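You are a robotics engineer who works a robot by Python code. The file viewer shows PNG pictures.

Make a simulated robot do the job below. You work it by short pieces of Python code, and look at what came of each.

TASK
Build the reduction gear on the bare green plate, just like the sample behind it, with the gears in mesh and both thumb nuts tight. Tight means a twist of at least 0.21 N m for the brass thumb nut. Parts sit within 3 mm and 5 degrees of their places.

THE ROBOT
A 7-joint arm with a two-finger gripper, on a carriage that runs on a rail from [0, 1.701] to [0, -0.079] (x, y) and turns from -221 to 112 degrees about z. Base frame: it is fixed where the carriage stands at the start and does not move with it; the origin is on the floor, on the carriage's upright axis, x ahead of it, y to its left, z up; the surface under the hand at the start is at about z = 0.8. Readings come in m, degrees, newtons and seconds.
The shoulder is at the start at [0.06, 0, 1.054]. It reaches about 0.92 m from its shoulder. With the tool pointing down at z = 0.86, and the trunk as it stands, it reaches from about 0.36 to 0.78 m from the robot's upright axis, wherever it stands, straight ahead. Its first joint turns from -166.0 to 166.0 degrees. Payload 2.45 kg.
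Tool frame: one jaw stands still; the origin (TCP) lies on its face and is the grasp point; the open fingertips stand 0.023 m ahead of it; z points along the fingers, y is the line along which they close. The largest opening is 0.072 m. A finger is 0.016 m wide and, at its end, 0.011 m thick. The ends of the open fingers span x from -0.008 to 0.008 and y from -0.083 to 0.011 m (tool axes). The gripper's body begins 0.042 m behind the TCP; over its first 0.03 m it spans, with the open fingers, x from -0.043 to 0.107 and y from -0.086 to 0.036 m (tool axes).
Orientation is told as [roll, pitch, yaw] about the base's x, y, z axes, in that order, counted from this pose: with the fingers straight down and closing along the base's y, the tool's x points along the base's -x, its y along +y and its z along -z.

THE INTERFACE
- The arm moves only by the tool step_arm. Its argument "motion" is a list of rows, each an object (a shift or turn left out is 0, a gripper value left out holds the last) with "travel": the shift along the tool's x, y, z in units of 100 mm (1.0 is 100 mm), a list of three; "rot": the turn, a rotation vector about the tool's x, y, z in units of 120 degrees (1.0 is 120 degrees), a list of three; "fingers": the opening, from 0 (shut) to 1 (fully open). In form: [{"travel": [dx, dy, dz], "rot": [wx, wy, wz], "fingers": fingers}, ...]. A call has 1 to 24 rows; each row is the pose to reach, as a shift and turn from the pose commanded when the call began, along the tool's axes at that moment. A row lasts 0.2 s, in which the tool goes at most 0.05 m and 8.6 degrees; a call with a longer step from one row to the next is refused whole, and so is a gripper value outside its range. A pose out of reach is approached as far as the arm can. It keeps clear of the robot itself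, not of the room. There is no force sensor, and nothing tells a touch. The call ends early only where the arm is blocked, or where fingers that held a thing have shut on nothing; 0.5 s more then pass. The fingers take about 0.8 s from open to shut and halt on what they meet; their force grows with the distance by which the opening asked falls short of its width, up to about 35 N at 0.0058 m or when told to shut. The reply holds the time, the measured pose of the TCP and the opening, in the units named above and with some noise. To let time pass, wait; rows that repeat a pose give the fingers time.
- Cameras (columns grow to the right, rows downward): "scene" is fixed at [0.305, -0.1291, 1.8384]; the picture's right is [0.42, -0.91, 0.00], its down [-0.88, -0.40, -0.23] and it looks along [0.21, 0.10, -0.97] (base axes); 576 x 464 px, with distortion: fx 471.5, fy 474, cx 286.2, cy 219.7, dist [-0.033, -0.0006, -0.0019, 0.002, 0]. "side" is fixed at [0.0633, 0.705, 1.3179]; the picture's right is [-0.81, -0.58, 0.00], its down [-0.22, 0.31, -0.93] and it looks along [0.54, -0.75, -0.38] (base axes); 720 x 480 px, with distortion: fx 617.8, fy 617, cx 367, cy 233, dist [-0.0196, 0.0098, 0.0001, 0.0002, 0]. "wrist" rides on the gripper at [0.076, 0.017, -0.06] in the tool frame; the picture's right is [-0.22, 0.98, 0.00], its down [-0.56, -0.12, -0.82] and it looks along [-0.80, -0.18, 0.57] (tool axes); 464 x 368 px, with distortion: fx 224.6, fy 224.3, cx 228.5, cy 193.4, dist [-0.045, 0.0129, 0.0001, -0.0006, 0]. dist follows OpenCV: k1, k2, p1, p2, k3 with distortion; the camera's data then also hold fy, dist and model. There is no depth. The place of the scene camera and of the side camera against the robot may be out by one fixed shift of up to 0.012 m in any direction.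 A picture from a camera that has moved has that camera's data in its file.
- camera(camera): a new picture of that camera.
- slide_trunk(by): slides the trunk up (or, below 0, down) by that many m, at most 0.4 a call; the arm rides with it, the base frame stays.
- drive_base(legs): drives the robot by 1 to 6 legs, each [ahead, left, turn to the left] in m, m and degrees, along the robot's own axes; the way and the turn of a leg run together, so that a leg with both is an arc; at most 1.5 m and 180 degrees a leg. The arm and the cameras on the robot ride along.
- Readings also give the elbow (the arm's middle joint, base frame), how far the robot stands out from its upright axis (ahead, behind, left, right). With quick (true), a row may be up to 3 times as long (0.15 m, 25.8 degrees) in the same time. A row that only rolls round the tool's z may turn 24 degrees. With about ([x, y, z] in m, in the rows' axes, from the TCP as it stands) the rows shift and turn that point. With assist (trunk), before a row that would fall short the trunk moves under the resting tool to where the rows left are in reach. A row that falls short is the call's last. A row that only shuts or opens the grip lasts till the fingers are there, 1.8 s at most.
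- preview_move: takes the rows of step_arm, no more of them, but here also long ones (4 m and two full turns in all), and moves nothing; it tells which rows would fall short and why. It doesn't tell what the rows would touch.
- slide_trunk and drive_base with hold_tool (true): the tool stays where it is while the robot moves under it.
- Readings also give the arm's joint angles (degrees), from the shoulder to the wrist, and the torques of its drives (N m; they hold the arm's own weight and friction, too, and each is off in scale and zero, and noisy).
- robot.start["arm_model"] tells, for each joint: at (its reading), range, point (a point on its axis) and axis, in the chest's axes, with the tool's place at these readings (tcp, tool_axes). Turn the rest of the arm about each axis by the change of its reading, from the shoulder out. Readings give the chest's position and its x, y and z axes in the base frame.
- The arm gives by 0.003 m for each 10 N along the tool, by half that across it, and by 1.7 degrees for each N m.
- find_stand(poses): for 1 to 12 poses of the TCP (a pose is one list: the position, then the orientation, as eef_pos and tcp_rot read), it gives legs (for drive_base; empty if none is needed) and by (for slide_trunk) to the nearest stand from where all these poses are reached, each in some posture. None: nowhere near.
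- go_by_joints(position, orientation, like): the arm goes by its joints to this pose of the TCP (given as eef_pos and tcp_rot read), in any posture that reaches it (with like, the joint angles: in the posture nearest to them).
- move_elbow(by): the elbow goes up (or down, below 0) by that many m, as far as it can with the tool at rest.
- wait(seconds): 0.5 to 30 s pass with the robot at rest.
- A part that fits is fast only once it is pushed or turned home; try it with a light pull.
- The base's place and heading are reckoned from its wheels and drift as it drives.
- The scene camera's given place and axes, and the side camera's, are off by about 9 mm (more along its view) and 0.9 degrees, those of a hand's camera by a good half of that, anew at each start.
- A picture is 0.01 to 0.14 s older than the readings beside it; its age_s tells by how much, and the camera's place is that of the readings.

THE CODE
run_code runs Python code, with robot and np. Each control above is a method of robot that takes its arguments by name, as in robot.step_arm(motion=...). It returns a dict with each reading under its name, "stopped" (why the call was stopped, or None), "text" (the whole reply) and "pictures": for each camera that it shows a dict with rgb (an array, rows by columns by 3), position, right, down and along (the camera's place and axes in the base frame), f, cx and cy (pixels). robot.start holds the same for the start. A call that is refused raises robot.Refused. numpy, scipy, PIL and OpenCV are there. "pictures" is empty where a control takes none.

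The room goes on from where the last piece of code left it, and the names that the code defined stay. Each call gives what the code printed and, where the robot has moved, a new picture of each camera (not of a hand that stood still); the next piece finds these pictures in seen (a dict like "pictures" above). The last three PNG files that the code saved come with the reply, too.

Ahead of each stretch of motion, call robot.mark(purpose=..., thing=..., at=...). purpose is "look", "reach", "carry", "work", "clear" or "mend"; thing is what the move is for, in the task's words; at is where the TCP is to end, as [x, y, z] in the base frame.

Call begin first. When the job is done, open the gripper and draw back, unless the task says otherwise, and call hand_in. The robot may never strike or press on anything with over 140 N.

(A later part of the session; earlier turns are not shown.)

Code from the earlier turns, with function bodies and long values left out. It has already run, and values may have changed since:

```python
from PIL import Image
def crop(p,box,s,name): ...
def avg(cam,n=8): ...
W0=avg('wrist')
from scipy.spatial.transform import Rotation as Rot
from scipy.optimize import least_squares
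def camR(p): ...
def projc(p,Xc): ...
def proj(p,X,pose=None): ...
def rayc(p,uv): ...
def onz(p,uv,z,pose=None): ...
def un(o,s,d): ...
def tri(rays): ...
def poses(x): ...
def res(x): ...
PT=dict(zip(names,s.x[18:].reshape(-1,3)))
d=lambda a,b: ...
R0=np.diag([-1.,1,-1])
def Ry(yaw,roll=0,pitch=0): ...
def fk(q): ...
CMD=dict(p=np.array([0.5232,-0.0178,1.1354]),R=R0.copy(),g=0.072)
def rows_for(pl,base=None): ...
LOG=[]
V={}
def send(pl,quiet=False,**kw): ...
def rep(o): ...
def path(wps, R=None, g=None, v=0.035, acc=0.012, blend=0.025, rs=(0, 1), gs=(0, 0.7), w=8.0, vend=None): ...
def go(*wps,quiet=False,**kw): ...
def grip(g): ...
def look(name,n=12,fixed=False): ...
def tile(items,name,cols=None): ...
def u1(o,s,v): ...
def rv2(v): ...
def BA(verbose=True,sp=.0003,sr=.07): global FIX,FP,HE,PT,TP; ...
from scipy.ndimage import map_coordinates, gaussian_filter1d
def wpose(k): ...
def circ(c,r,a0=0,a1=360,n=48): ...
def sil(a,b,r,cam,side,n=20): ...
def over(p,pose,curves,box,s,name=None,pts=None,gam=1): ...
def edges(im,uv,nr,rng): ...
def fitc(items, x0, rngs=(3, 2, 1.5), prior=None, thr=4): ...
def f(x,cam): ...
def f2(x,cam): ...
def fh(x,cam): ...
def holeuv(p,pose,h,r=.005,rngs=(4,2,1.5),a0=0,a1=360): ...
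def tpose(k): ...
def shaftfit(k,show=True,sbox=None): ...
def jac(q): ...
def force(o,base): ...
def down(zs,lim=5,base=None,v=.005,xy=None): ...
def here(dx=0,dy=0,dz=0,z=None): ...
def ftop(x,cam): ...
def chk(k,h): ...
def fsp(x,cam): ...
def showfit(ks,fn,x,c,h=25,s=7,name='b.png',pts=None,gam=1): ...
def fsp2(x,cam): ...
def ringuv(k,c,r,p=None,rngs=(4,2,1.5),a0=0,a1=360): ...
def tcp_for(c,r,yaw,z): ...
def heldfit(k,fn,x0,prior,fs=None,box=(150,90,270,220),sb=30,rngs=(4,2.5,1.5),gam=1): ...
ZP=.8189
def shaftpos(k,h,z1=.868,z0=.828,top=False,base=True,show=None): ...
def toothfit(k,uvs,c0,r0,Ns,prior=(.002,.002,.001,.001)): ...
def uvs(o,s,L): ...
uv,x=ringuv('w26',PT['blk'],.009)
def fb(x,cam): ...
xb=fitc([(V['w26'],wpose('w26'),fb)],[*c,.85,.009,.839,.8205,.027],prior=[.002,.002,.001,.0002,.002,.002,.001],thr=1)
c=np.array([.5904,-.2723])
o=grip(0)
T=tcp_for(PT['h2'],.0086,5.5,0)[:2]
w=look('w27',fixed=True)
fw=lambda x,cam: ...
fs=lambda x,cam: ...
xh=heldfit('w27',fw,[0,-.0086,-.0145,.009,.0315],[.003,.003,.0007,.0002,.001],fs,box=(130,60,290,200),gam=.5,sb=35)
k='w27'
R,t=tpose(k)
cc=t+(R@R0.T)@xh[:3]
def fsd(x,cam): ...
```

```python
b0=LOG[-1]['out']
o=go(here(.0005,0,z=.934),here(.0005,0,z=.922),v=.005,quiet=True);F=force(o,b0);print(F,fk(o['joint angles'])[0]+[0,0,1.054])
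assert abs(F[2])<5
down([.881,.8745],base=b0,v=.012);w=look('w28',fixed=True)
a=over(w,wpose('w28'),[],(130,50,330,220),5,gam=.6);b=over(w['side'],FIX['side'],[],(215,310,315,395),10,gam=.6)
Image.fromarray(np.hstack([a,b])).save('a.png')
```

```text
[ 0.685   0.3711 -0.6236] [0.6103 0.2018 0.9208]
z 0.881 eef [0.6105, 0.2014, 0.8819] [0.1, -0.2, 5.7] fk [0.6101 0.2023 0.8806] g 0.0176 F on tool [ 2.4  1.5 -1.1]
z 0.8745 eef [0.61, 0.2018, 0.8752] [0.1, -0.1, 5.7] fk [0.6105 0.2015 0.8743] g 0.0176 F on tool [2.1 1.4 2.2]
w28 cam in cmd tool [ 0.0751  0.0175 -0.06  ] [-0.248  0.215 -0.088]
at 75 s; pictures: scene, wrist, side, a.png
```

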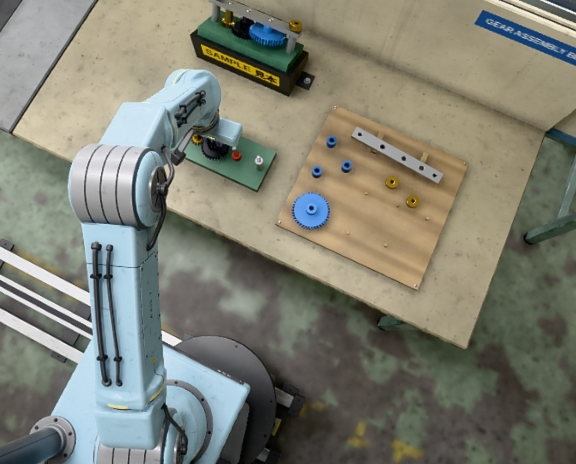

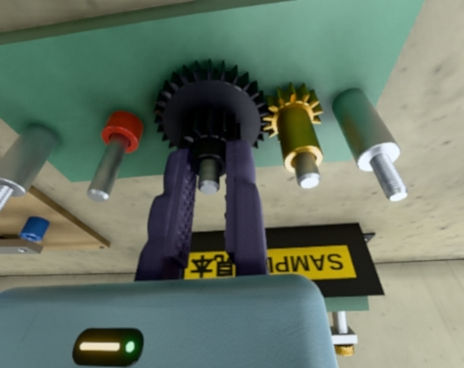

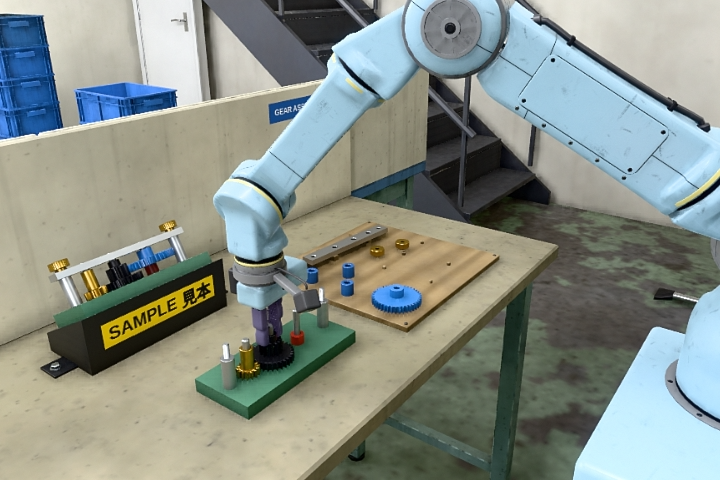

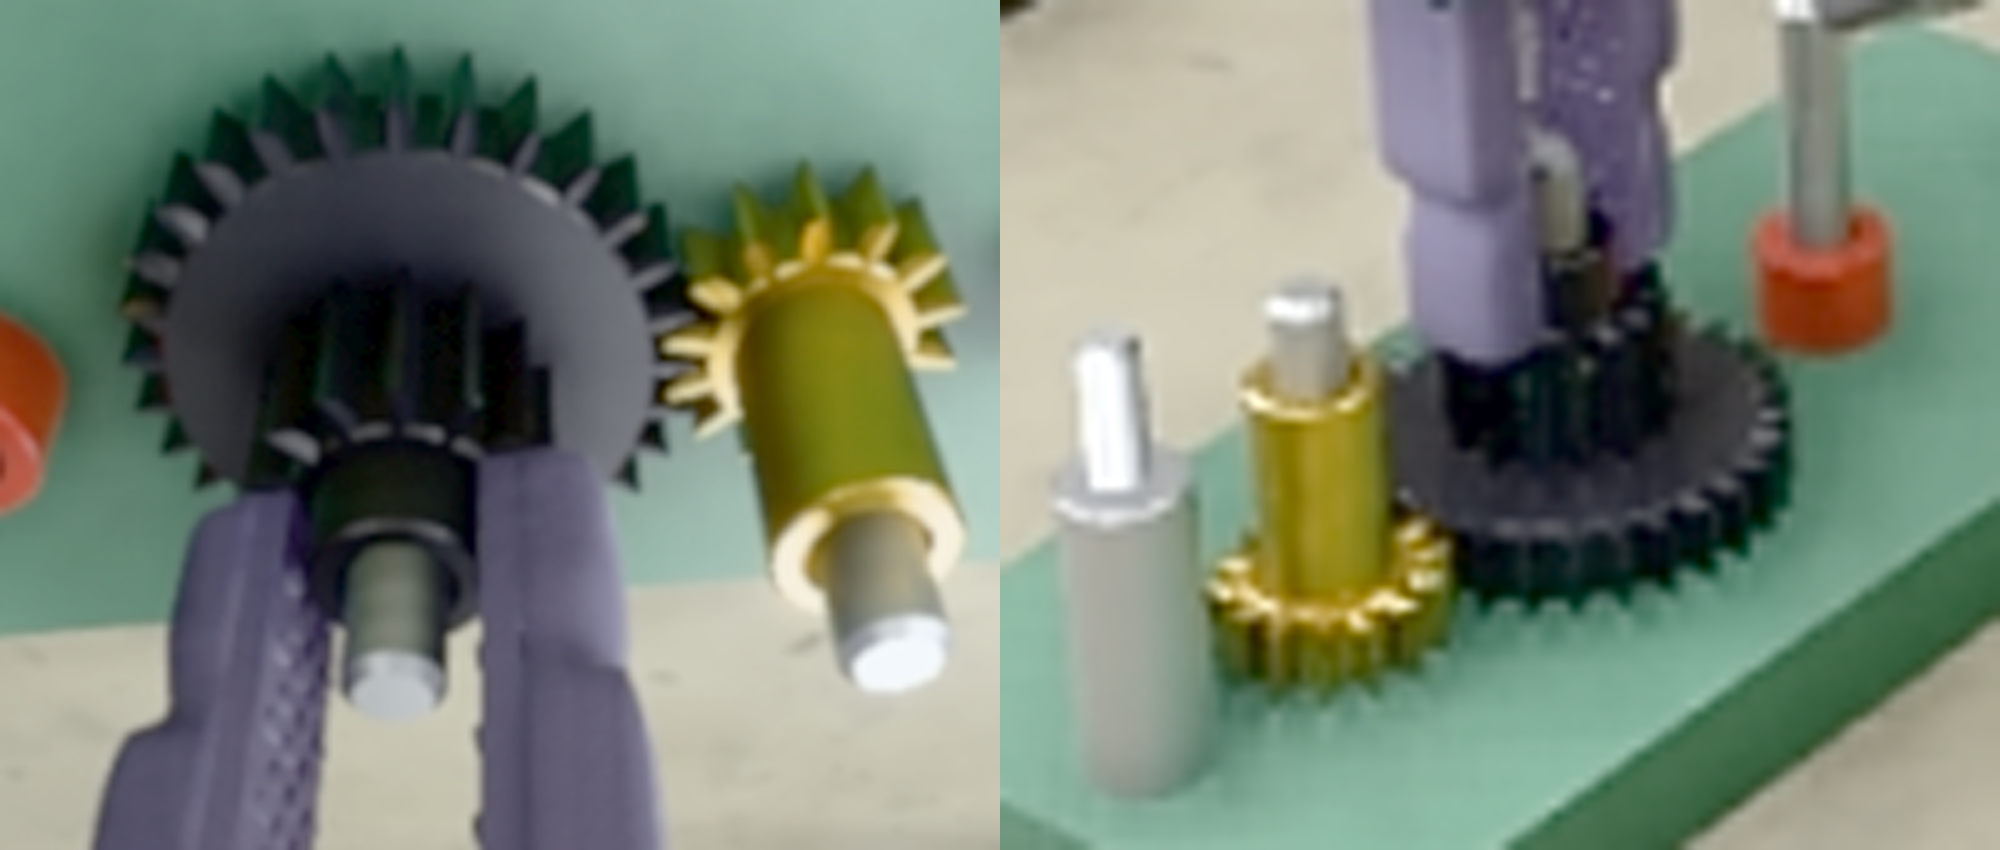

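```python
robot.mark(purpose='clear',thing='black gear',at=here(z=.92).tolist())
send([(here(),CMD['R'],.034)],quiet=True);w=look('w29')
c=PT['blu'];print(c,ringuv('w0',c,.012,rngs=(2,1.5))[1])
robot.mark(purpose='reach',thing='blue gear',at=tcp_for(c,.0125,0,.846).tolist())
go(here(dy=.0012,z=.882),here(dy=.0012,z=.94),tcp_for(c,.0145,0,.94),tcp_for(c,.0145,0,.875),R=Ry(0),rs=(.15,.9),blend=.035);w=look('w30',fixed=True)
over(w,wpose('w30'),[circ(c,.012)],(110,20,310,180),7,'a.png',gam=.8);crop(w['side'],(360,250,435,325),10,'b.png')
tile([(V['w28'],(140,50,330,210),4),(V['w29'],(140,50,330,210),4)],'c.png')
```

```text
w29 cam in cmd tool [ 0.0766  0.0166 -0.0594] [-0.262  0.159 -0.159]
[ 0.5706 -0.0646  0.8359] [ 0.5709 -0.0645  0.0117]
t 78.8 cmd [ 0.5706 -0.0501  0.875 ] eef [0.5703, -0.0503, 0.8735] [0.2, 0.1, 0.0] g 0.0334 
  q [1.7, 45.1, -5.6, 104.2, -1.3, 36.1, -21.8] tau [-0.28, -17.17, 0.21, -4.77, 0.14, -0.25, -0.29] 
  fk [ 0.5704 -0.0499  0.8739] [0.14 0.03 0.06] trunk [-0.537, 0.053]
w30 cam in cmd tool [ 0.0771  0.0175 -0.058 ] [-0.262  0.124 -0.003]
at 79 s; pictures: scene, wrist, side, a.png, b.png, c.png
```

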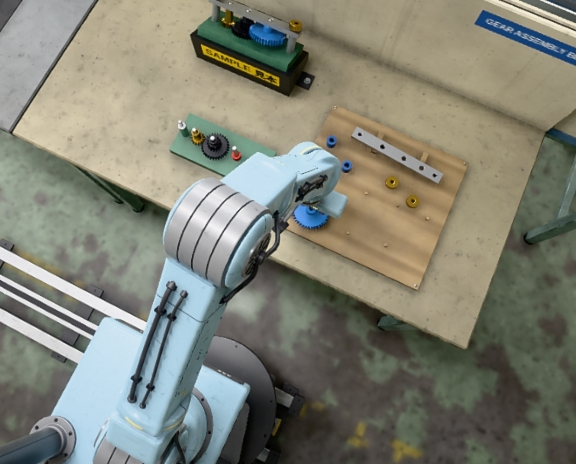

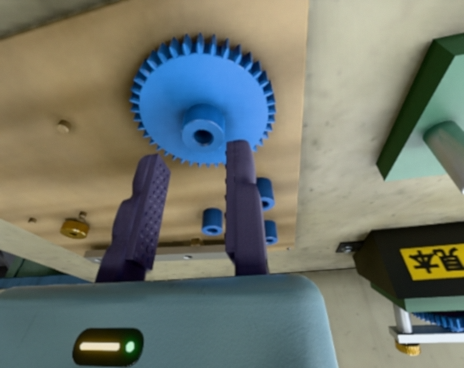

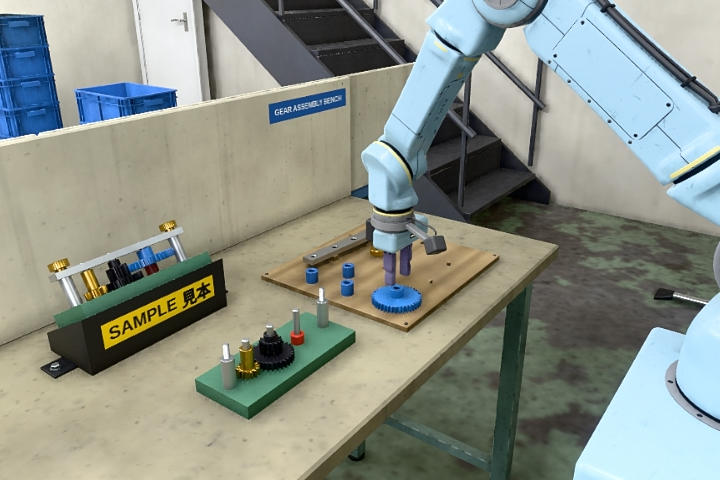

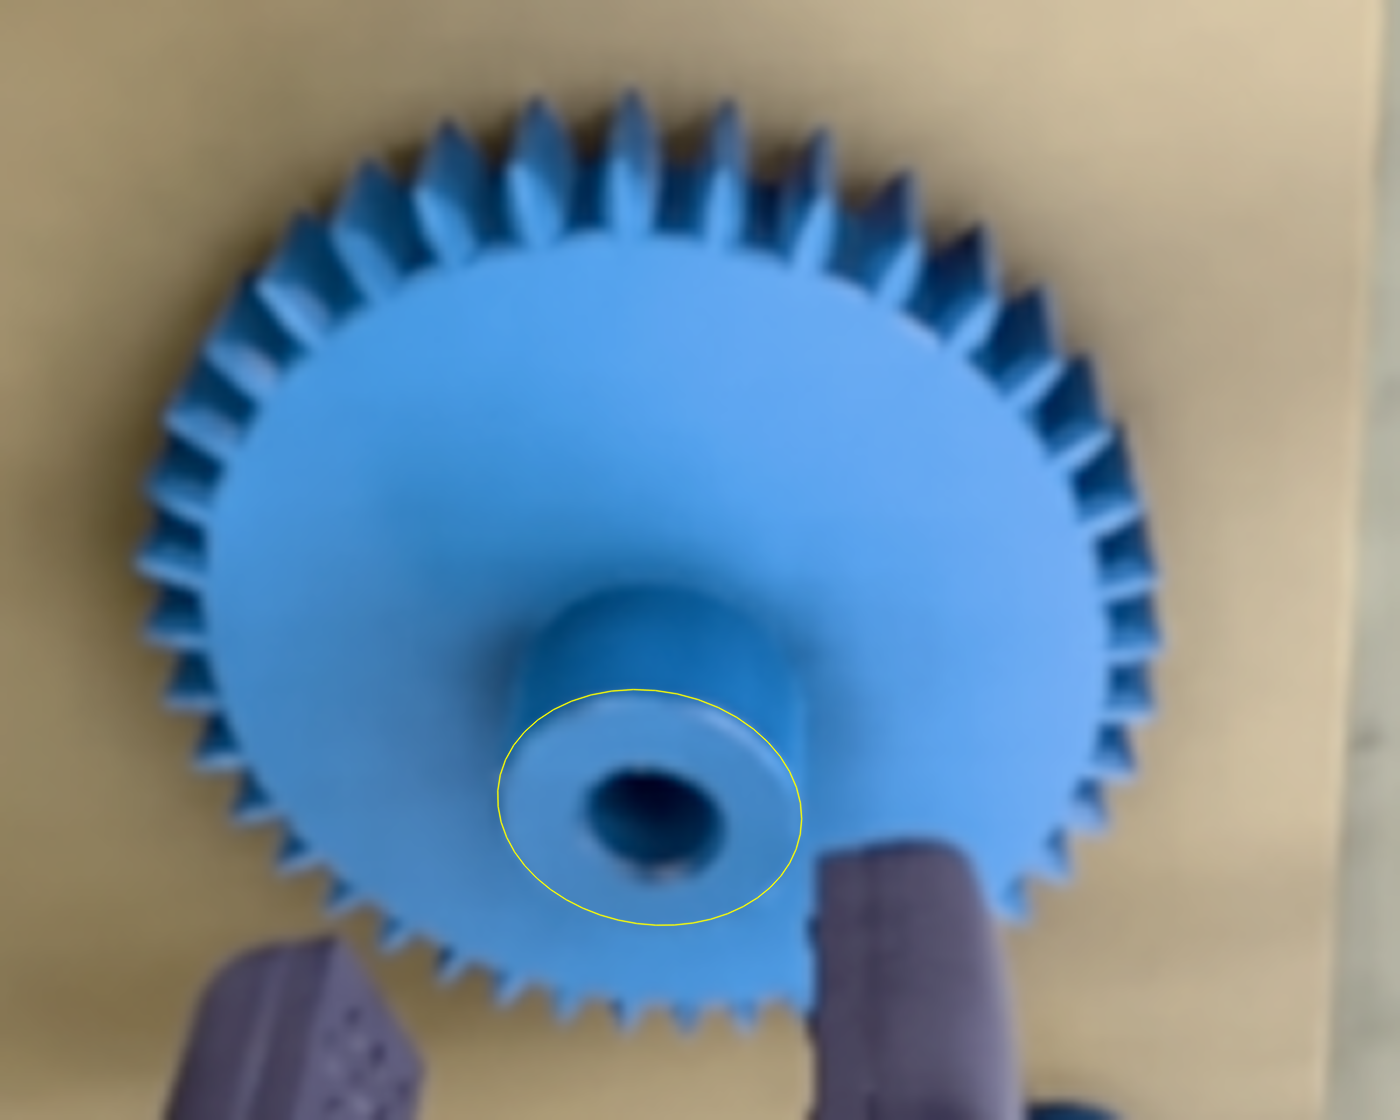

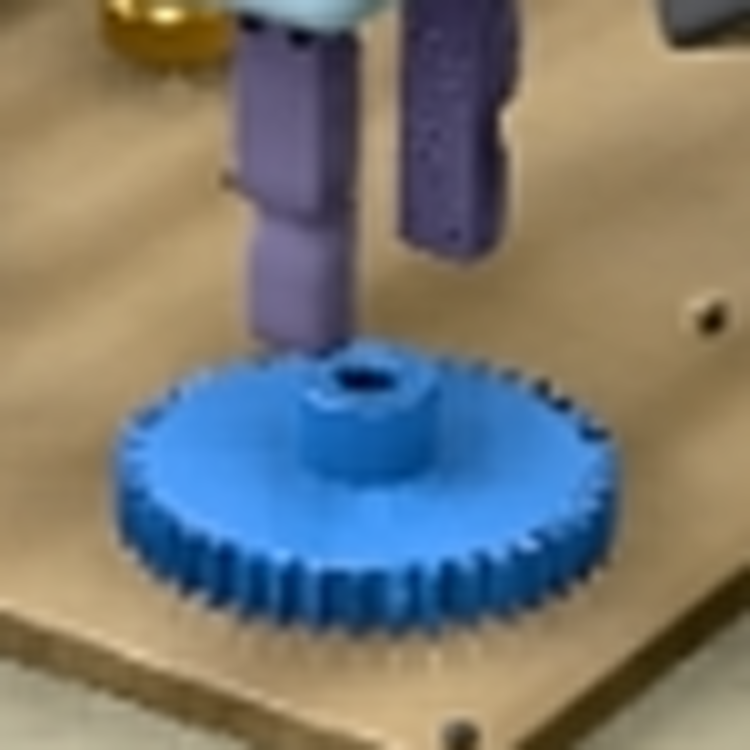

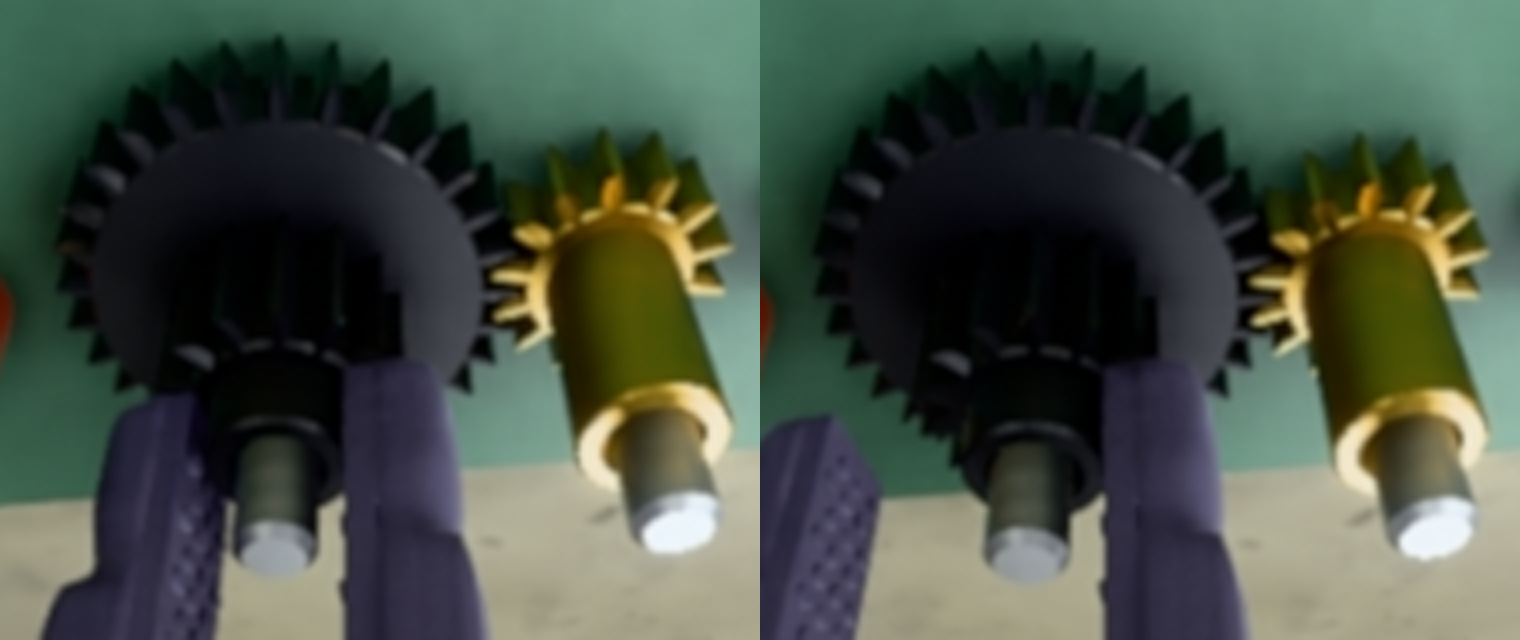

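```python
c=PT['blu']
uf=toothfit('w30',uvs((110,20),7,[(301,208),(370,156),(449,118),(538,94),(632,88),(729,97),(823,126),(910,168),(983,222),(1044,285),(1089,354)]),np.r_[c[:2],.8105],.042,[39,40,41],prior=(.001,.001,.0007,.0005))
def fbl(x,cam): return [circ([x[0],x[1],x[2]],.012,100,240),circ([x[0],x[1],x[3]],.012,120,215,20),circ([x[0],x[1],x[3]],x[4],60,280,80)]
xb=fitc([(V['w30'],wpose('w30'),fbl)],[*c[:2],.837,.8225,.0375],prior=[.002,.002,.0005,.002,.001],thr=1);print(xb,fitc.sd*1e3)
over(V['w30'],wpose('w30'),fbl(xb,None),(110,20,310,180),6,'a.png',pts=fitc.pts[0])
# mesh angle
ln=np.degrees(np.arctan2(*(PT['h3']-PT['h2'])[1::-1]));p=360/14
gap=((-161.8+p/2-ln)+p/2)%p-p/2
want=ln+180-gap*14/40;yawb=((want-np.degrees(uf[2][4]))+4.5)%9-4.5;print(ln,gap,want,yawb)
```

```text
angles [-157.8 -166.9 -175.7 -184.6 -193.4 -202.3 -211.4 -220.5 -229.3 -238.2 -247.1] r [41.9 41.9 42.  42.  42.  42.1 42.  42.  42.  42.  41.8]
39 7.1 [ 0.5698 -0.0643  0.8096  0.0411] phase -156.37
40 1.9 [ 0.5704 -0.0646  0.8103  0.0417] phase -157.49
41 7.6 [ 0.5709 -0.0648  0.8109  0.0424] phase -158.57
[ 0.5729 -0.0653  0.8333  0.8187  0.0385] [0.4848 0.2142 0.7191 0.7676 0.2229]
-89.93764570070958 -7.576640013576135 92.71417830404206 -1.7926430191101588
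at 79 s; pictures: a.png
```

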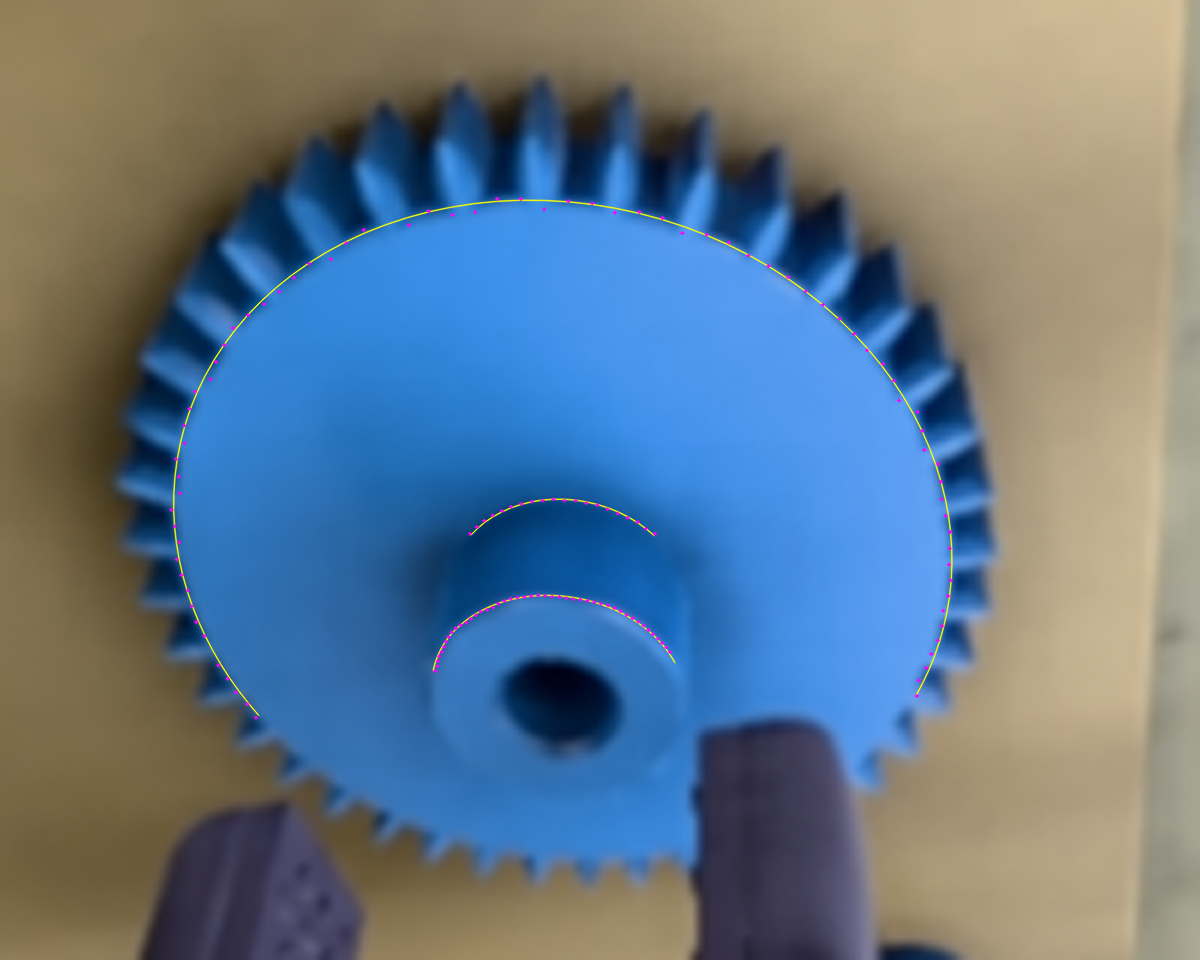

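```python
c=np.array([.5705,-.0646])
go(tcp_for(c,.0135,0,.859),tcp_for(c,.0122,0,.848),v=.012)
o=grip(0);w=look('g7');assert .019<o['gripper_width']<.026
rh=o['gripper_width']/2+.0002
T=tcp_for(PT['h3'],rh,-1.8,0)[:2]+[.0003,0]
robot.mark(purpose='carry',thing='blue gear',at=[*T,0.872])
go(here(z=.95),[*T,.95],[*T,.921],R=Ry(-1.8),rs=(.2,.9),blend=.03);w=look('w31',fixed=True)
fw=lambda x,cam:[circ(x[:3],x[3],130,240),circ([x[0],x[1],x[2]-.0142],.0374,80,270,60)]
fs=lambda x,cam:[sil([x[0],x[1],-.036],[x[0],x[1],-.030],x[4],cam,s,5) for s in(1,-1)]
xh=heldfit('w31',fw,[0,-rh,-.012,.0117,.0417],[.003,.003,.0007,.0003,.001],fs,box=(100,50,310,200),gam=.7,sb=40)
over(w,wpose('w31'),[],(80,20,350,180),6,'b.png',gam=.6);
```

```text
t 79.7 cmd [ 0.5705 -0.0524  0.848 ] eef [0.57, -0.0531, 0.8475] [0.1, 0.1, 0.0] g 0.0334 
  q [2.4, 48.1, -5.0, 104.0, -0.2, 32.8, -21.4] tau [-0.69, -17.84, 0.48, -3.81, 0.16, -0.18, -0.27] 
  fk [ 0.5704 -0.0524  0.8475] [0.15 0.03 0.07] trunk [-0.537, 0.053]
t 80.4 cmd [ 0.5705 -0.0524  0.848 ] eef [0.5699, -0.0532, 0.8476] [0.2, 0.1, 0.0] g 0.023 
  q [2.4, 48.1, -5.0, 104.0, -0.2, 32.8, -21.4] tau [-0.55, -17.51, 0.42, -4.23, 0.09, -0.04, -0.33] 
  fk [ 0.5704 -0.0524  0.8475] [0.15 0.03 0.07] trunk [-0.537, 0.053]
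g7 cam in cmd tool [ 0.0765  0.0163 -0.0592] [-0.203  0.086  0.015]
t 83.2 cmd [0.6111 0.1507 0.921 ] eef [0.6103, 0.1525, 0.9194] [0.0, -0.1, -1.5] g 0.023 
  q [-20.2, 46.1, -7.5, 90.1, -5.9, 51.7, -2.6] tau [-0.32, -18.57, -0.2, -5.7, 0.05, 0.14, -0.31] 
  fk [0.61   0.1521 0.921 ] [-0.02  0.05 -1.57] trunk [-0.537, 0.053]
w31 cam in cmd tool [ 0.0766  0.018  -0.0592] [ 0.011  0.083 -0.231]
held [ -0.1648 -11.5585 -12.2036  11.2607  41.9623] [0.07 0.06 0.15 0.09 0.16] 0.5
at 83 s; pictures: scene, wrist, side, a.png, b.png
```

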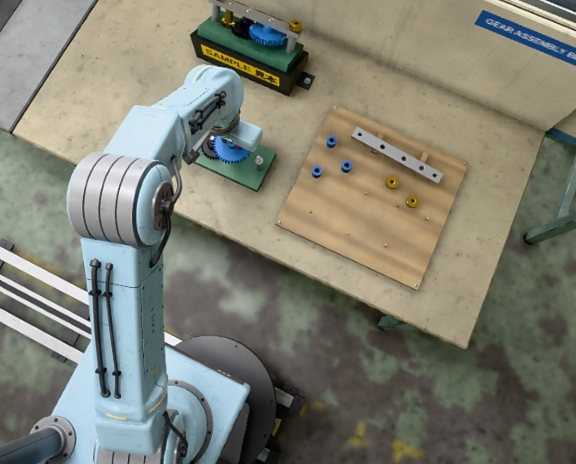

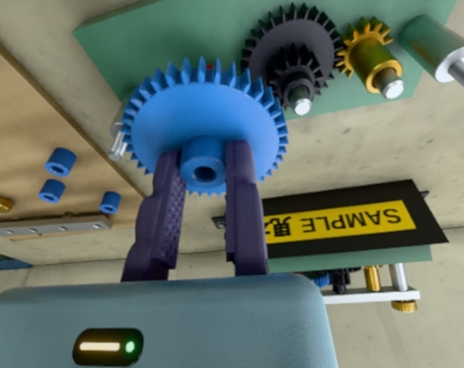

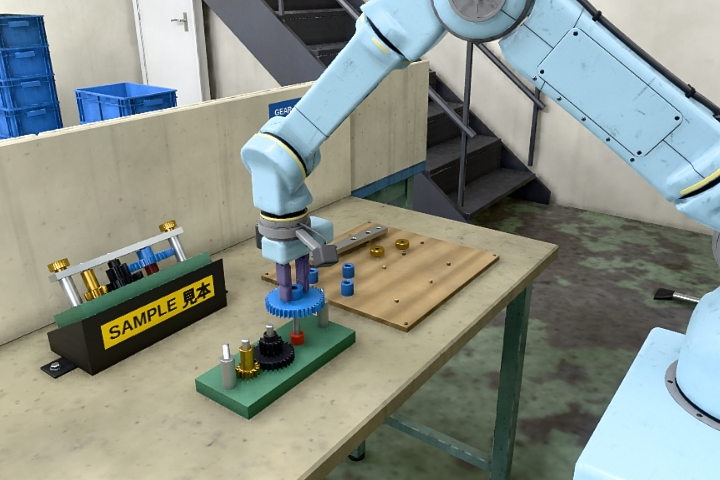

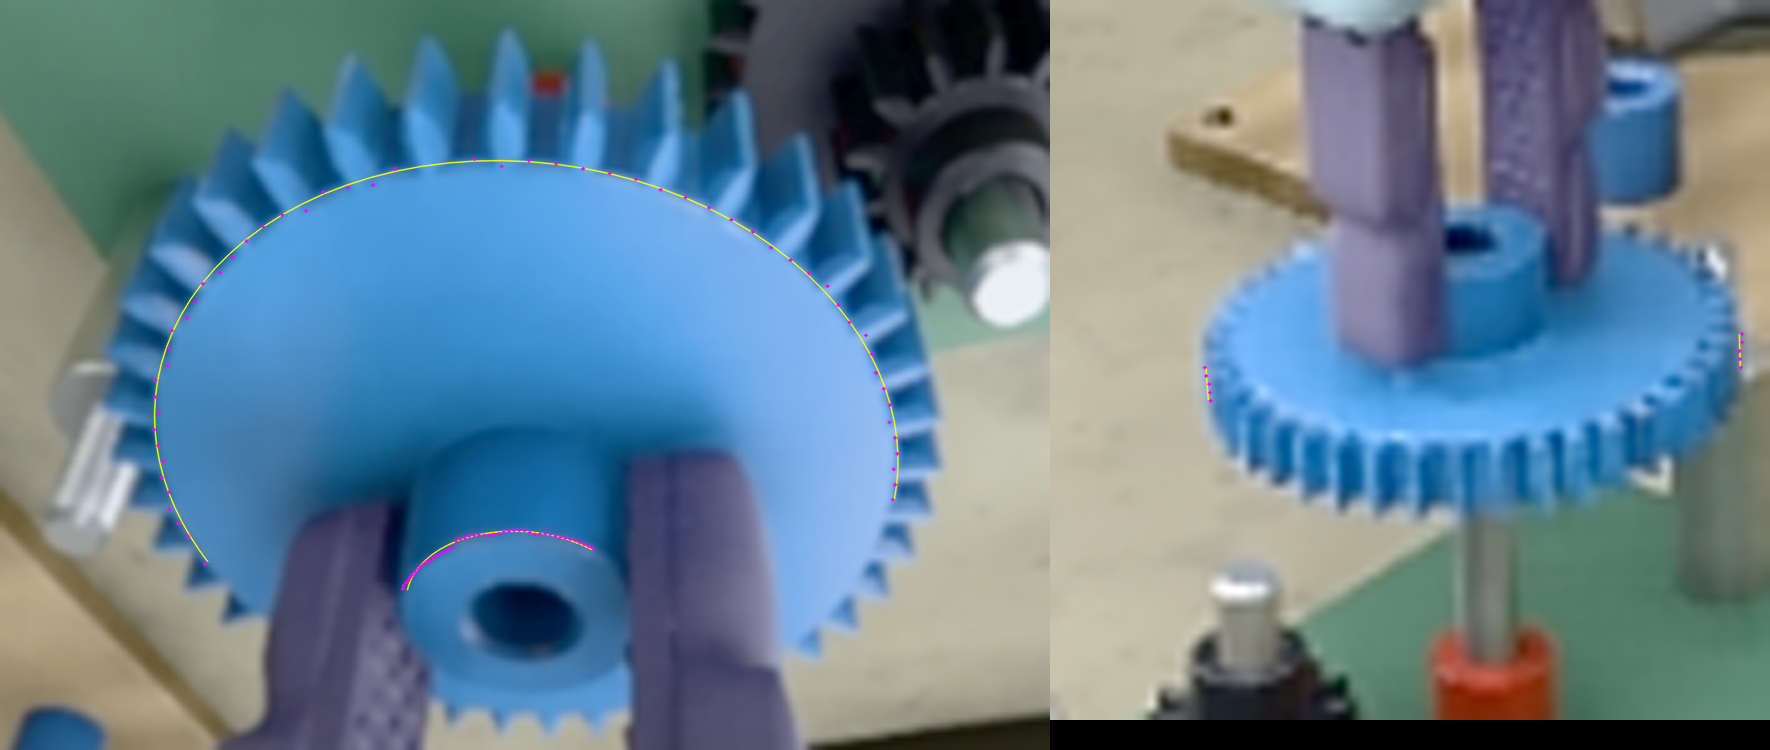

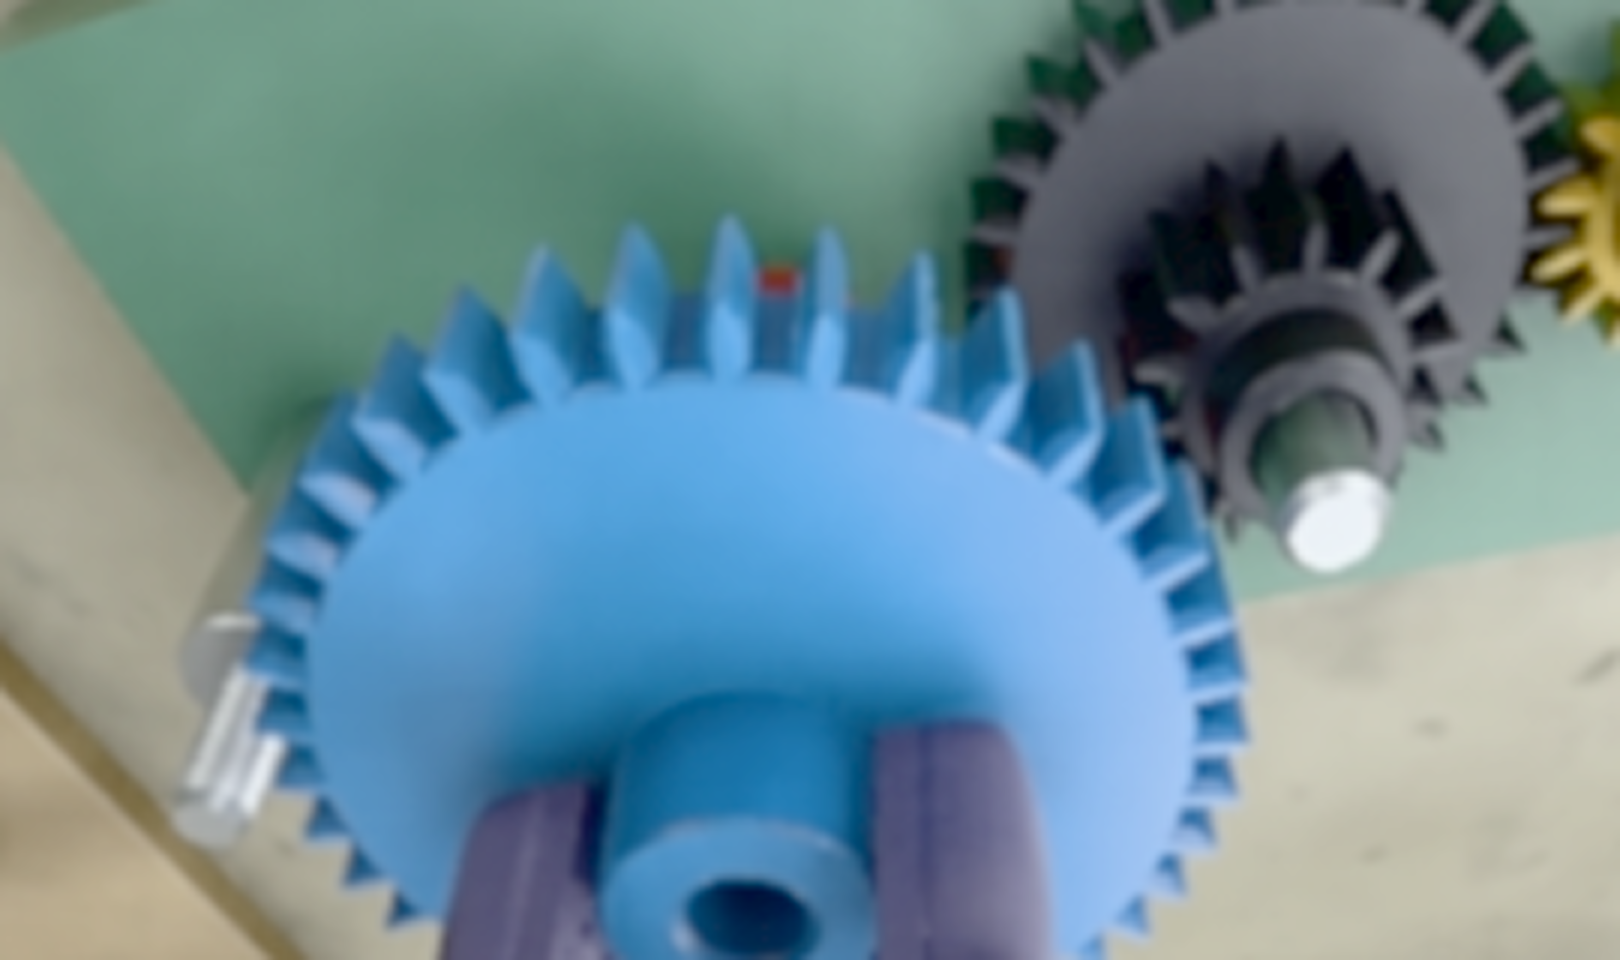

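```python
def fkpose(k):
    o=V[k]['out'];p,R=fk(o['joint angles']);return R,p+[0,0,1.054]
def cpose(R,t): return (R@HE[0],t+R@HE[1])
def rect(m):
    c,s=np.cos(m[2]),np.sin(m[2]);return np.array([[m[0]+c*a*m[3]-s*b*m[4],m[1]+s*a*m[3]+c*b*m[4],m[5]] for a,b in((1,1),(1,-1),(-1,-1),(-1,1))])
Cs=np.array([PT[n] for n in('cA','cB','cC','cD')]);PM=np.r_[Cs.mean(0)[:2],np.radians(.2),.0499,.1115,ZP]
def greenness(im): 
    f=im.astype(float)+3;return np.log(f[...,1]/f[...,0])
def plate_edges(k,pose,m):
    C=rect(m);G=greenness(V[k]['rgb']);im=V[k]['rgb'];out=[]
    for i in range(4):
        a,b=C[i],C[(i+1)%4];X=np.linspace(a,b,120 if i%2==0 else 60)[2:-2];ok=((X-pose[1])@pose[0])[:,2]>.02
        Xc=(X-pose[1])@pose[0];ok&=np.abs(Xc[:,0]/Xc[:,2])<1.15;ok&=np.abs(Xc[:,1]/Xc[:,2])<1.0;X=X[ok]
        if len(X)<3: continue
        U=proj(W0,X,pose);inn=proj(W0,X+(C.mean(0)-(a+b)/2)*.01,pose)-U
        N=np.gradient(U,axis=0)[:,::-1]*[1,-1];N/=np.linalg.norm(N,axis=1)[:,None];N*=np.sign((N*inn).sum(1))[:,None]
        E,w=edges(im,U,N,3.5);S=lambda A,d:map_coordinates(A,(E+N*d)[:,::-1].T,order=1,mode='nearest')
        L=im.mean(2);good=(w>5)&(S(G,3)>.25)&(S(G,6)>.25)&(np.abs(S(G,-3))<.12)&(np.abs(S(G,-6))<.12)&(S(L,-3)>90)&(S(L,-6)>90)&(S(L,-3)<200)
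        out+=[(i,e) for e in E[good]]
    return np.array([o[0] for o in out]),np.array([o[1] for o in out])
def edge_res(pose,m,I,D):
    C=rect(m);n=np.cross(C-pose[1],np.roll(C,-1,0)-pose[1]);n/=np.linalg.norm(n,axis=1)[:,None]
    return ((D@pose[0].T)*n[I]).sum(1)*260
def platefit(ks,free=False,sp=.0004,sr=.08):
    global PM
    F=[fkpose(k) for k in ks];ED=[]
    for k,f in zip(ks,F):
        I,E=plate_edges(k,cpose(*f),PM);ED.append((I,rayc(W0,E),E))
    def res(x):
        m=PM+x[:6];r=[x[:6]/(np.array([.002,.002,.02,.002,.002,.001]) if free else 1e-6)]
        for j,(f,(I,D,E)) in enumerate(zip(F,ED)):
            d=x[6+6*j:12+6*j];r+=[d[:3]/np.radians(sr),d[3:]/sp,edge_res(cpose(rv2(d[:3])@f[0],f[1]+d[3:]),m,I,D)/.7]
        return np.concatenate(r)
    s=least_squares(res,np.zeros(6+6*len(ks)),loss='soft_l1',x_scale=.001)
    if free: PM=PM+s.x[:6];print('plate',PM,np.degrees(PM[2]))
    for j,(k,f) in enumerate(zip(ks,F)):
        d=s.x[6+6*j:12+6*j];R=rv2(d[:3])@f[0];t=f[1]+d[3:];TP[k]=(R,t);FIX[k]=cpose(R,t);I,D,E=ED[j]
        print(k,np.bincount(I,minlength=4),'rms',edge_res(FIX[k],PM,I,D).std().round(2),'vs fk',np.degrees(d[:3]).round(2),(d[3:]*1e3).round(2),'vs cmd',np.degrees(Rot.from_matrix(R@V[k]['cmd']['R'].T).as_rotvec()).round(2),((t-V[k]['cmd']['p'])*1e3).round(2))
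KS=['w4','w5','w6','w9','w10','w12','w13','w19','w20','w23','w24','w27','w28','w31']
platefit(KS,True);print(rect(PM),Cs)
```

```text
plate [0.6102 0.1756 0.0008 0.0499 0.1117 0.8201] 0.04711156460941672
w4 [99 38  0 23] rms 0.17 vs fk [-0.03  0.    0.  ] [-0.03 -0.53 -0.07] vs cmd [0.04 0.02 0.02] [-0.12  0.17  0.89]
w5 [72 17  0 33] rms 0.13 vs fk [ 0.02  0.01 -0.01] [-0.17 -0.33 -0.36] vs cmd [ 0.06 -0.01 -0.05] [-0.07 -0.35  0.11]
w6 [73 17  0 35] rms 0.13 vs fk [ 0.03  0.01 -0.09] [-0.3   0.21  0.22] vs cmd [-0.04 -0.01 -0.04] [ 0.36 -0.13  1.88]
w9 [73 36  0 13] rms 0.14 vs fk [ 0.01  0.02 -0.  ] [-0.14 -0.1  -1.05] vs cmd [-0.01 -0.02 -0.04] [-0.42  0.11 -0.4 ]
w10 [63 28  0  0] rms 0.11 vs fk [ 0.01  0.03 -0.03] [-0.79 -0.17 -0.25] vs cmd [ 0.01 -0.06 -0.04] [-0.18  0.32  2.62]
w12 [68 37  0  6] rms 0.37 vs fk [-0.05 -0.01 -0.  ] [ 0.28 -0.28 -0.1 ] vs cmd [-0.02  0.07 -0.1 ] [0.93 0.37 0.43]
w13 [44 37  0  0] rms 0.14 vs fk [ 0.03  0.01 -0.01] [-0.08  0.18 -0.31] vs cmd [-0.04 -0.35 -0.09] [ 0.88 -0.07  1.67]
w19 [58 37  0 10] rms 0.12 vs fk [ 0.03 -0.01 -0.01] [ 0.1   0.21 -0.04] vs cmd [ 0.2  -0.07  0.15] [-0.33 -0.51  0.33]
w20 [30 37  1  0] rms 0.22 vs fk [0.01 0.   0.01] [ 0.37  0.06 -0.12] vs cmd [ 0.11 -0.09  0.2 ] [ 0.91 -0.4   1.26]
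w23 [60  0 15 29] rms 0.2 vs fk [ 0.   -0.    0.01] [-0.    0.04  0.19] vs cmd [-0.11  0.01  0.05] [-0.94  0.35 -1.11]
w24 [25  0 20 28] rms 0.34 vs fk [-0.01 -0.    0.  ] [-0.4  -0.14 -0.09] vs cmd [-0.05 -0.05 -0.05] [-0.02  0.02  1.67]
w27 [54 42  1 25] rms 0.27 vs fk [0.04 0.   0.01] [0.06 0.72 0.92] vs cmd [0.11 0.16 0.06] [ 0.07  0.94 -0.55]
w28 [37 22  0 28] rms 0.13 vs fk [ 0.01 -0.02  0.04] [0.4  0.57 1.35] vs cmd [0.14 0.12 0.02] [0.79 0.05 1.19]
w31 [34 29  0 18] rms 0.22 vs fk [-0.   -0.03 -0.01] [ 0.61 -0.14  0.37] vs cmd [-0.02  0.02  0.21] [-0.54  1.2   0.41]
[[0.66   0.2874 0.8201]
 [0.6602 0.0639 0.8201]
 [0.5604 0.0639 0.8201]
 [0.5602 0.2873 0.8201]] [[0.6599 0.2874 0.8189]
 [0.6605 0.0641 0.8189]
 [0.5607 0.0636 0.8188]
 [0.56   0.2864 0.8189]]
at 83 s; pictures: none, as the robot has not moved
```

```python
def actual(k): 
    platefit([k]);return TP[k]
b0=LOG[-1]['out']
go(here(0,-.0008,z=.9155),v=.005,quiet=True);look('w32');R,t=actual('w32')
cc=t+(R@R0.T)@xh[:3];e=PT['h3'][:2]-cc[:2];print(cc,e*1e3)
e=np.clip(e*.7,-.001,.001)
o=go(here(*e,z=.9135),here(*e,z=.904),v=.005,quiet=True);F=force(o,b0);print(F,fk(o['joint angles'])[0]+[0,0,1.054])
assert abs(F[2])<5
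down([.891],base=b0,v=.012);w=look('w33',fixed=True);actual('w33')
over(w,wpose('w33'),[],(160,40,360,190),8,'b.png',gam=.5);
```

```text
w32 cam in cmd tool [ 0.0766  0.0177 -0.0599] [-0.008  0.104 -0.194]
w32 [33 30  2 17] rms 0.3 vs fk [-0.02  0.01  0.04] [ 0.09 -0.04 -0.32] vs cmd [-0.05 -0.03  0.34] [-0.04  0.89  0.18]
[0.6107 0.1393 0.9035] [-0.1786 -0.2189]
[-0.9788 -0.7346  0.851 ] [0.6105 0.1498 0.9042]
z 0.891 eef [0.6109, 0.1493, 0.8914] [0.0, 0.0, -1.6] fk [0.6105 0.1501 0.8908] g 0.023 F on tool [-0.9 -0.1  0.7]
w33 cam in cmd tool [ 0.0767  0.0162 -0.059 ] [-0.081  0.062 -0.214]
w33 [26 35  2  5] rms 0.66 vs fk [-0.    0.    0.04] [ 0.43 -0.01 -0.09] vs cmd [-0.05 -0.01  0.33] [-0.1   0.31 -0.3 ]
at 86 s; pictures: scene, wrist, side, b.png
```

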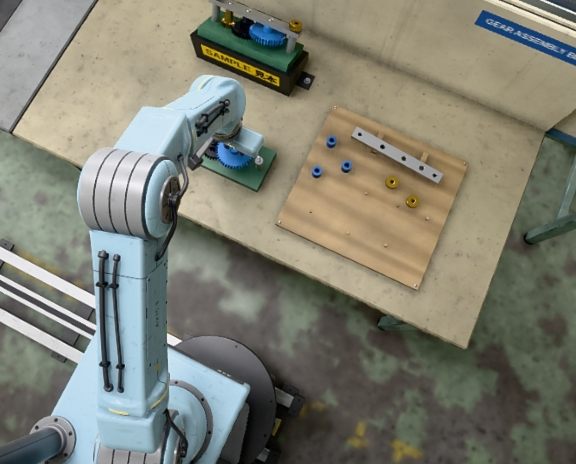

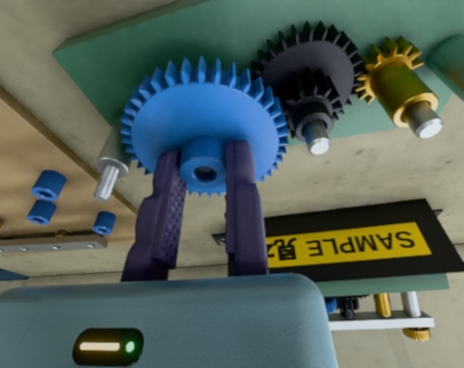

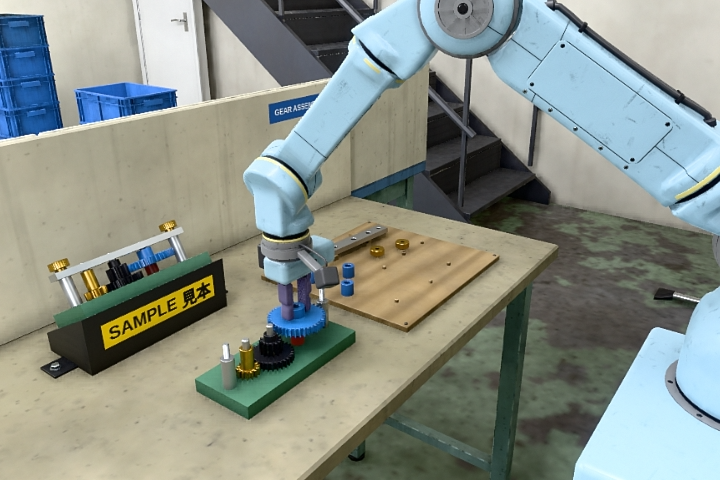

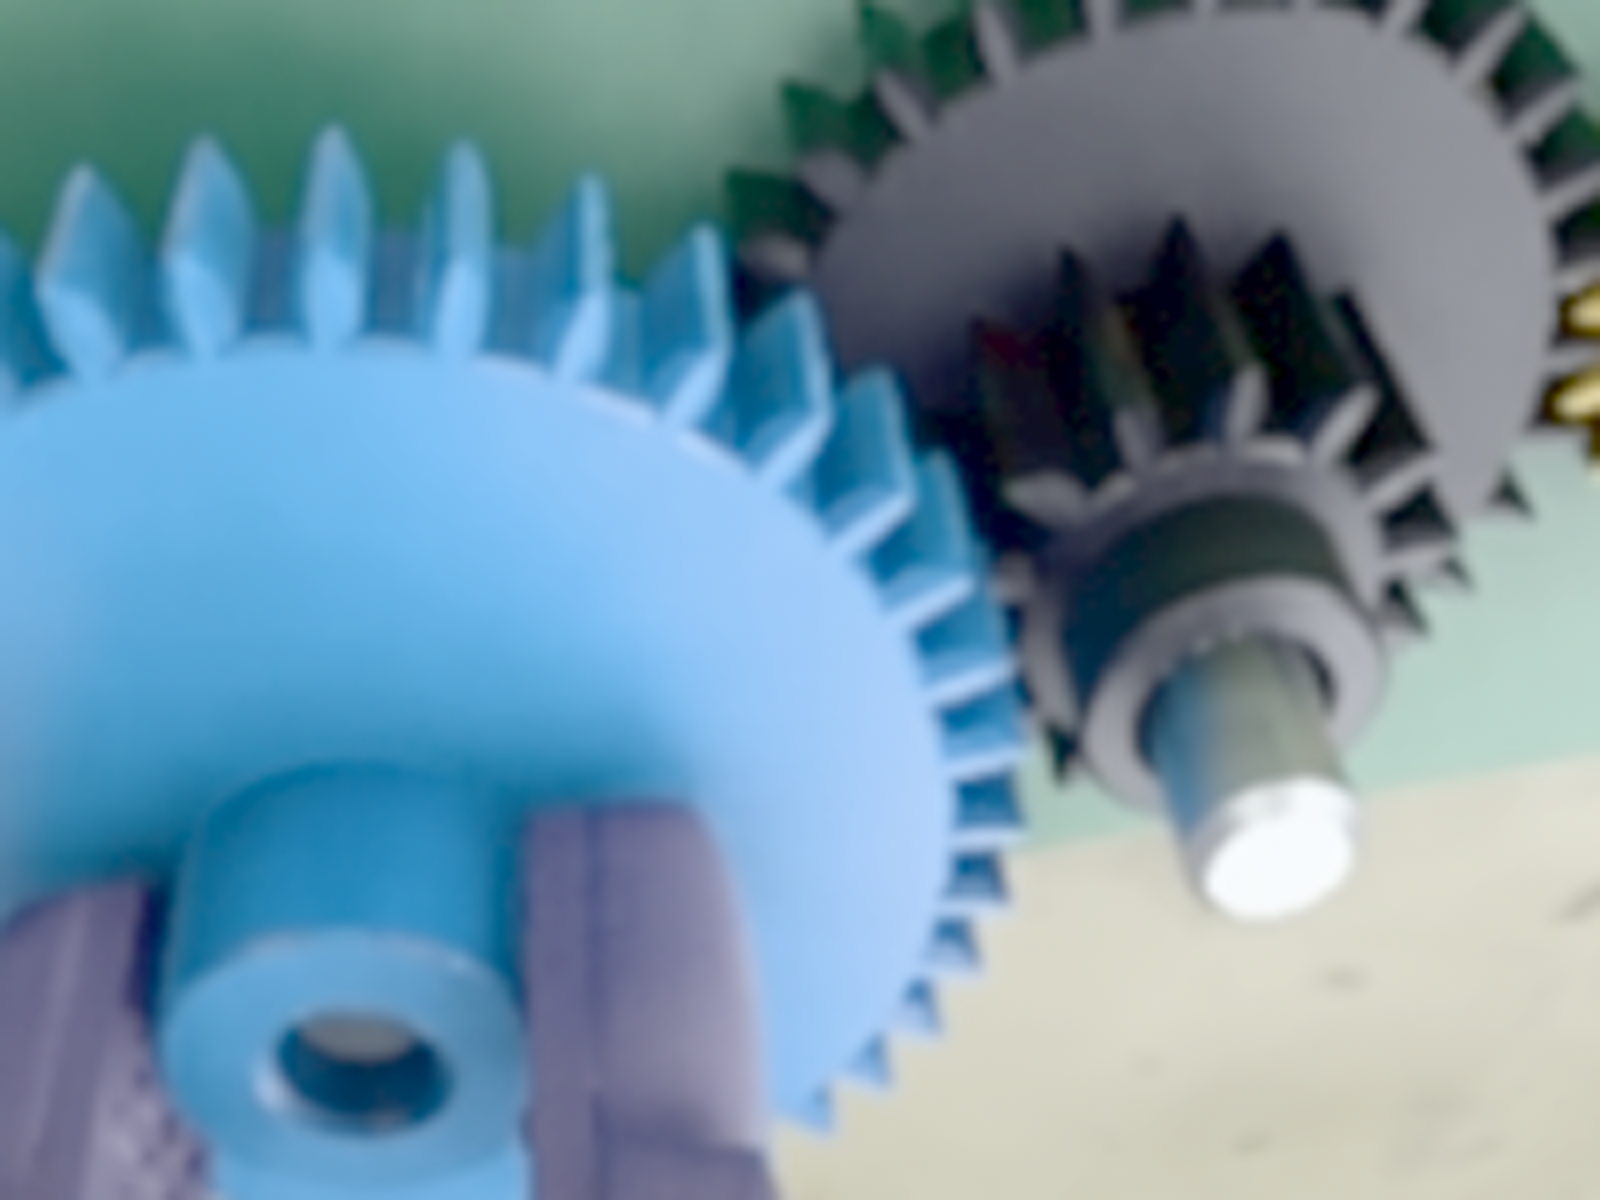

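```python
k='w33';R,t=tpose(k);cc=t+(R@R0.T)@xh[:3]
uf=toothfit(k,uvs((160,40),8,[(83,162),(204,132),(334,122),(464,138),(591,172),(708,224),(808,290),(887,367),(944,452)]),np.r_[cc[:2],cc[2]-.026],.0417,[40],prior=(.001,.001,.0007,.0005))
sf=toothfit(k,uvs((160,40),8,[(974,317),(1065,243),(1178,211),(1282,230),(1345,287)]),np.r_[PT['h2'][:2],.8315],.0157,[14],prior=(.001,.001,.0007,.0005))
p=360/14;gap=((np.degrees(sf[2][4])+p/2-ln)+p/2)%p-p/2
want=ln+180-gap*14/40;dy=((want-np.degrees(uf[2][4]))+4.5)%9-4.5;print(gap,want,dy)
assert abs(dy)<1.2
down([.881,.8722],base=b0,v=.006);w=look('w34',fixed=True);actual('w34')
a=over(w,wpose('w34'),[],(110,40,360,220),5,gam=.6);b=over(w['side'],FIX['side'],[],(235,295,335,385),9,gam=.6)
Image.fromarray(a).save('a.png');Image.fromarray(b).save('b.png')
```

```text
angles [-176.7 -185.6 -194.6 -203.5 -212.6 -221.7 -230.7 -239.6 -248.6] r [42.2 42.1 42.2 42.  42.  42.1 42.2 42.2 42.1]
40 2.3 [0.6103 0.1386 0.8527 0.042 ] phase -176.64
angles [-134.5 -160.1 -186.4 -213.4 -238.5] r [15.9 15.7 15.4 15.  14.9]
14 2.5 [0.6106 0.1928 0.8315 0.0156] phase -137.08
-8.567347590790114 93.06092595606695 -0.30202059066090214
z 0.881 eef [0.6099, 0.15, 0.881] [0.1, -0.1, -1.5] fk [0.6109 0.1496 0.8807] g 0.023 F on tool [-0.8 -0.   1.3]
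z 0.8722 eef [0.6098, 0.1502, 0.8733] [0.0, 0.0, -1.7] fk [0.6114 0.1504 0.8731] g 0.023 F on tool [-1.3 -0.2  3.3]
w34 cam in cmd tool [ 0.0774  0.017  -0.0595] [-0.06   0.077 -0.166]
w34 [10 38  2  0] rms 0.56 vs fk [-0.04  0.04  0.04] [-0.04 -0.56 -0.43] vs cmd [-0.04 -0.03  0.27] [0.3  0.05 0.51]
at 87 s; pictures: scene, wrist, side, a.png, b.png
```

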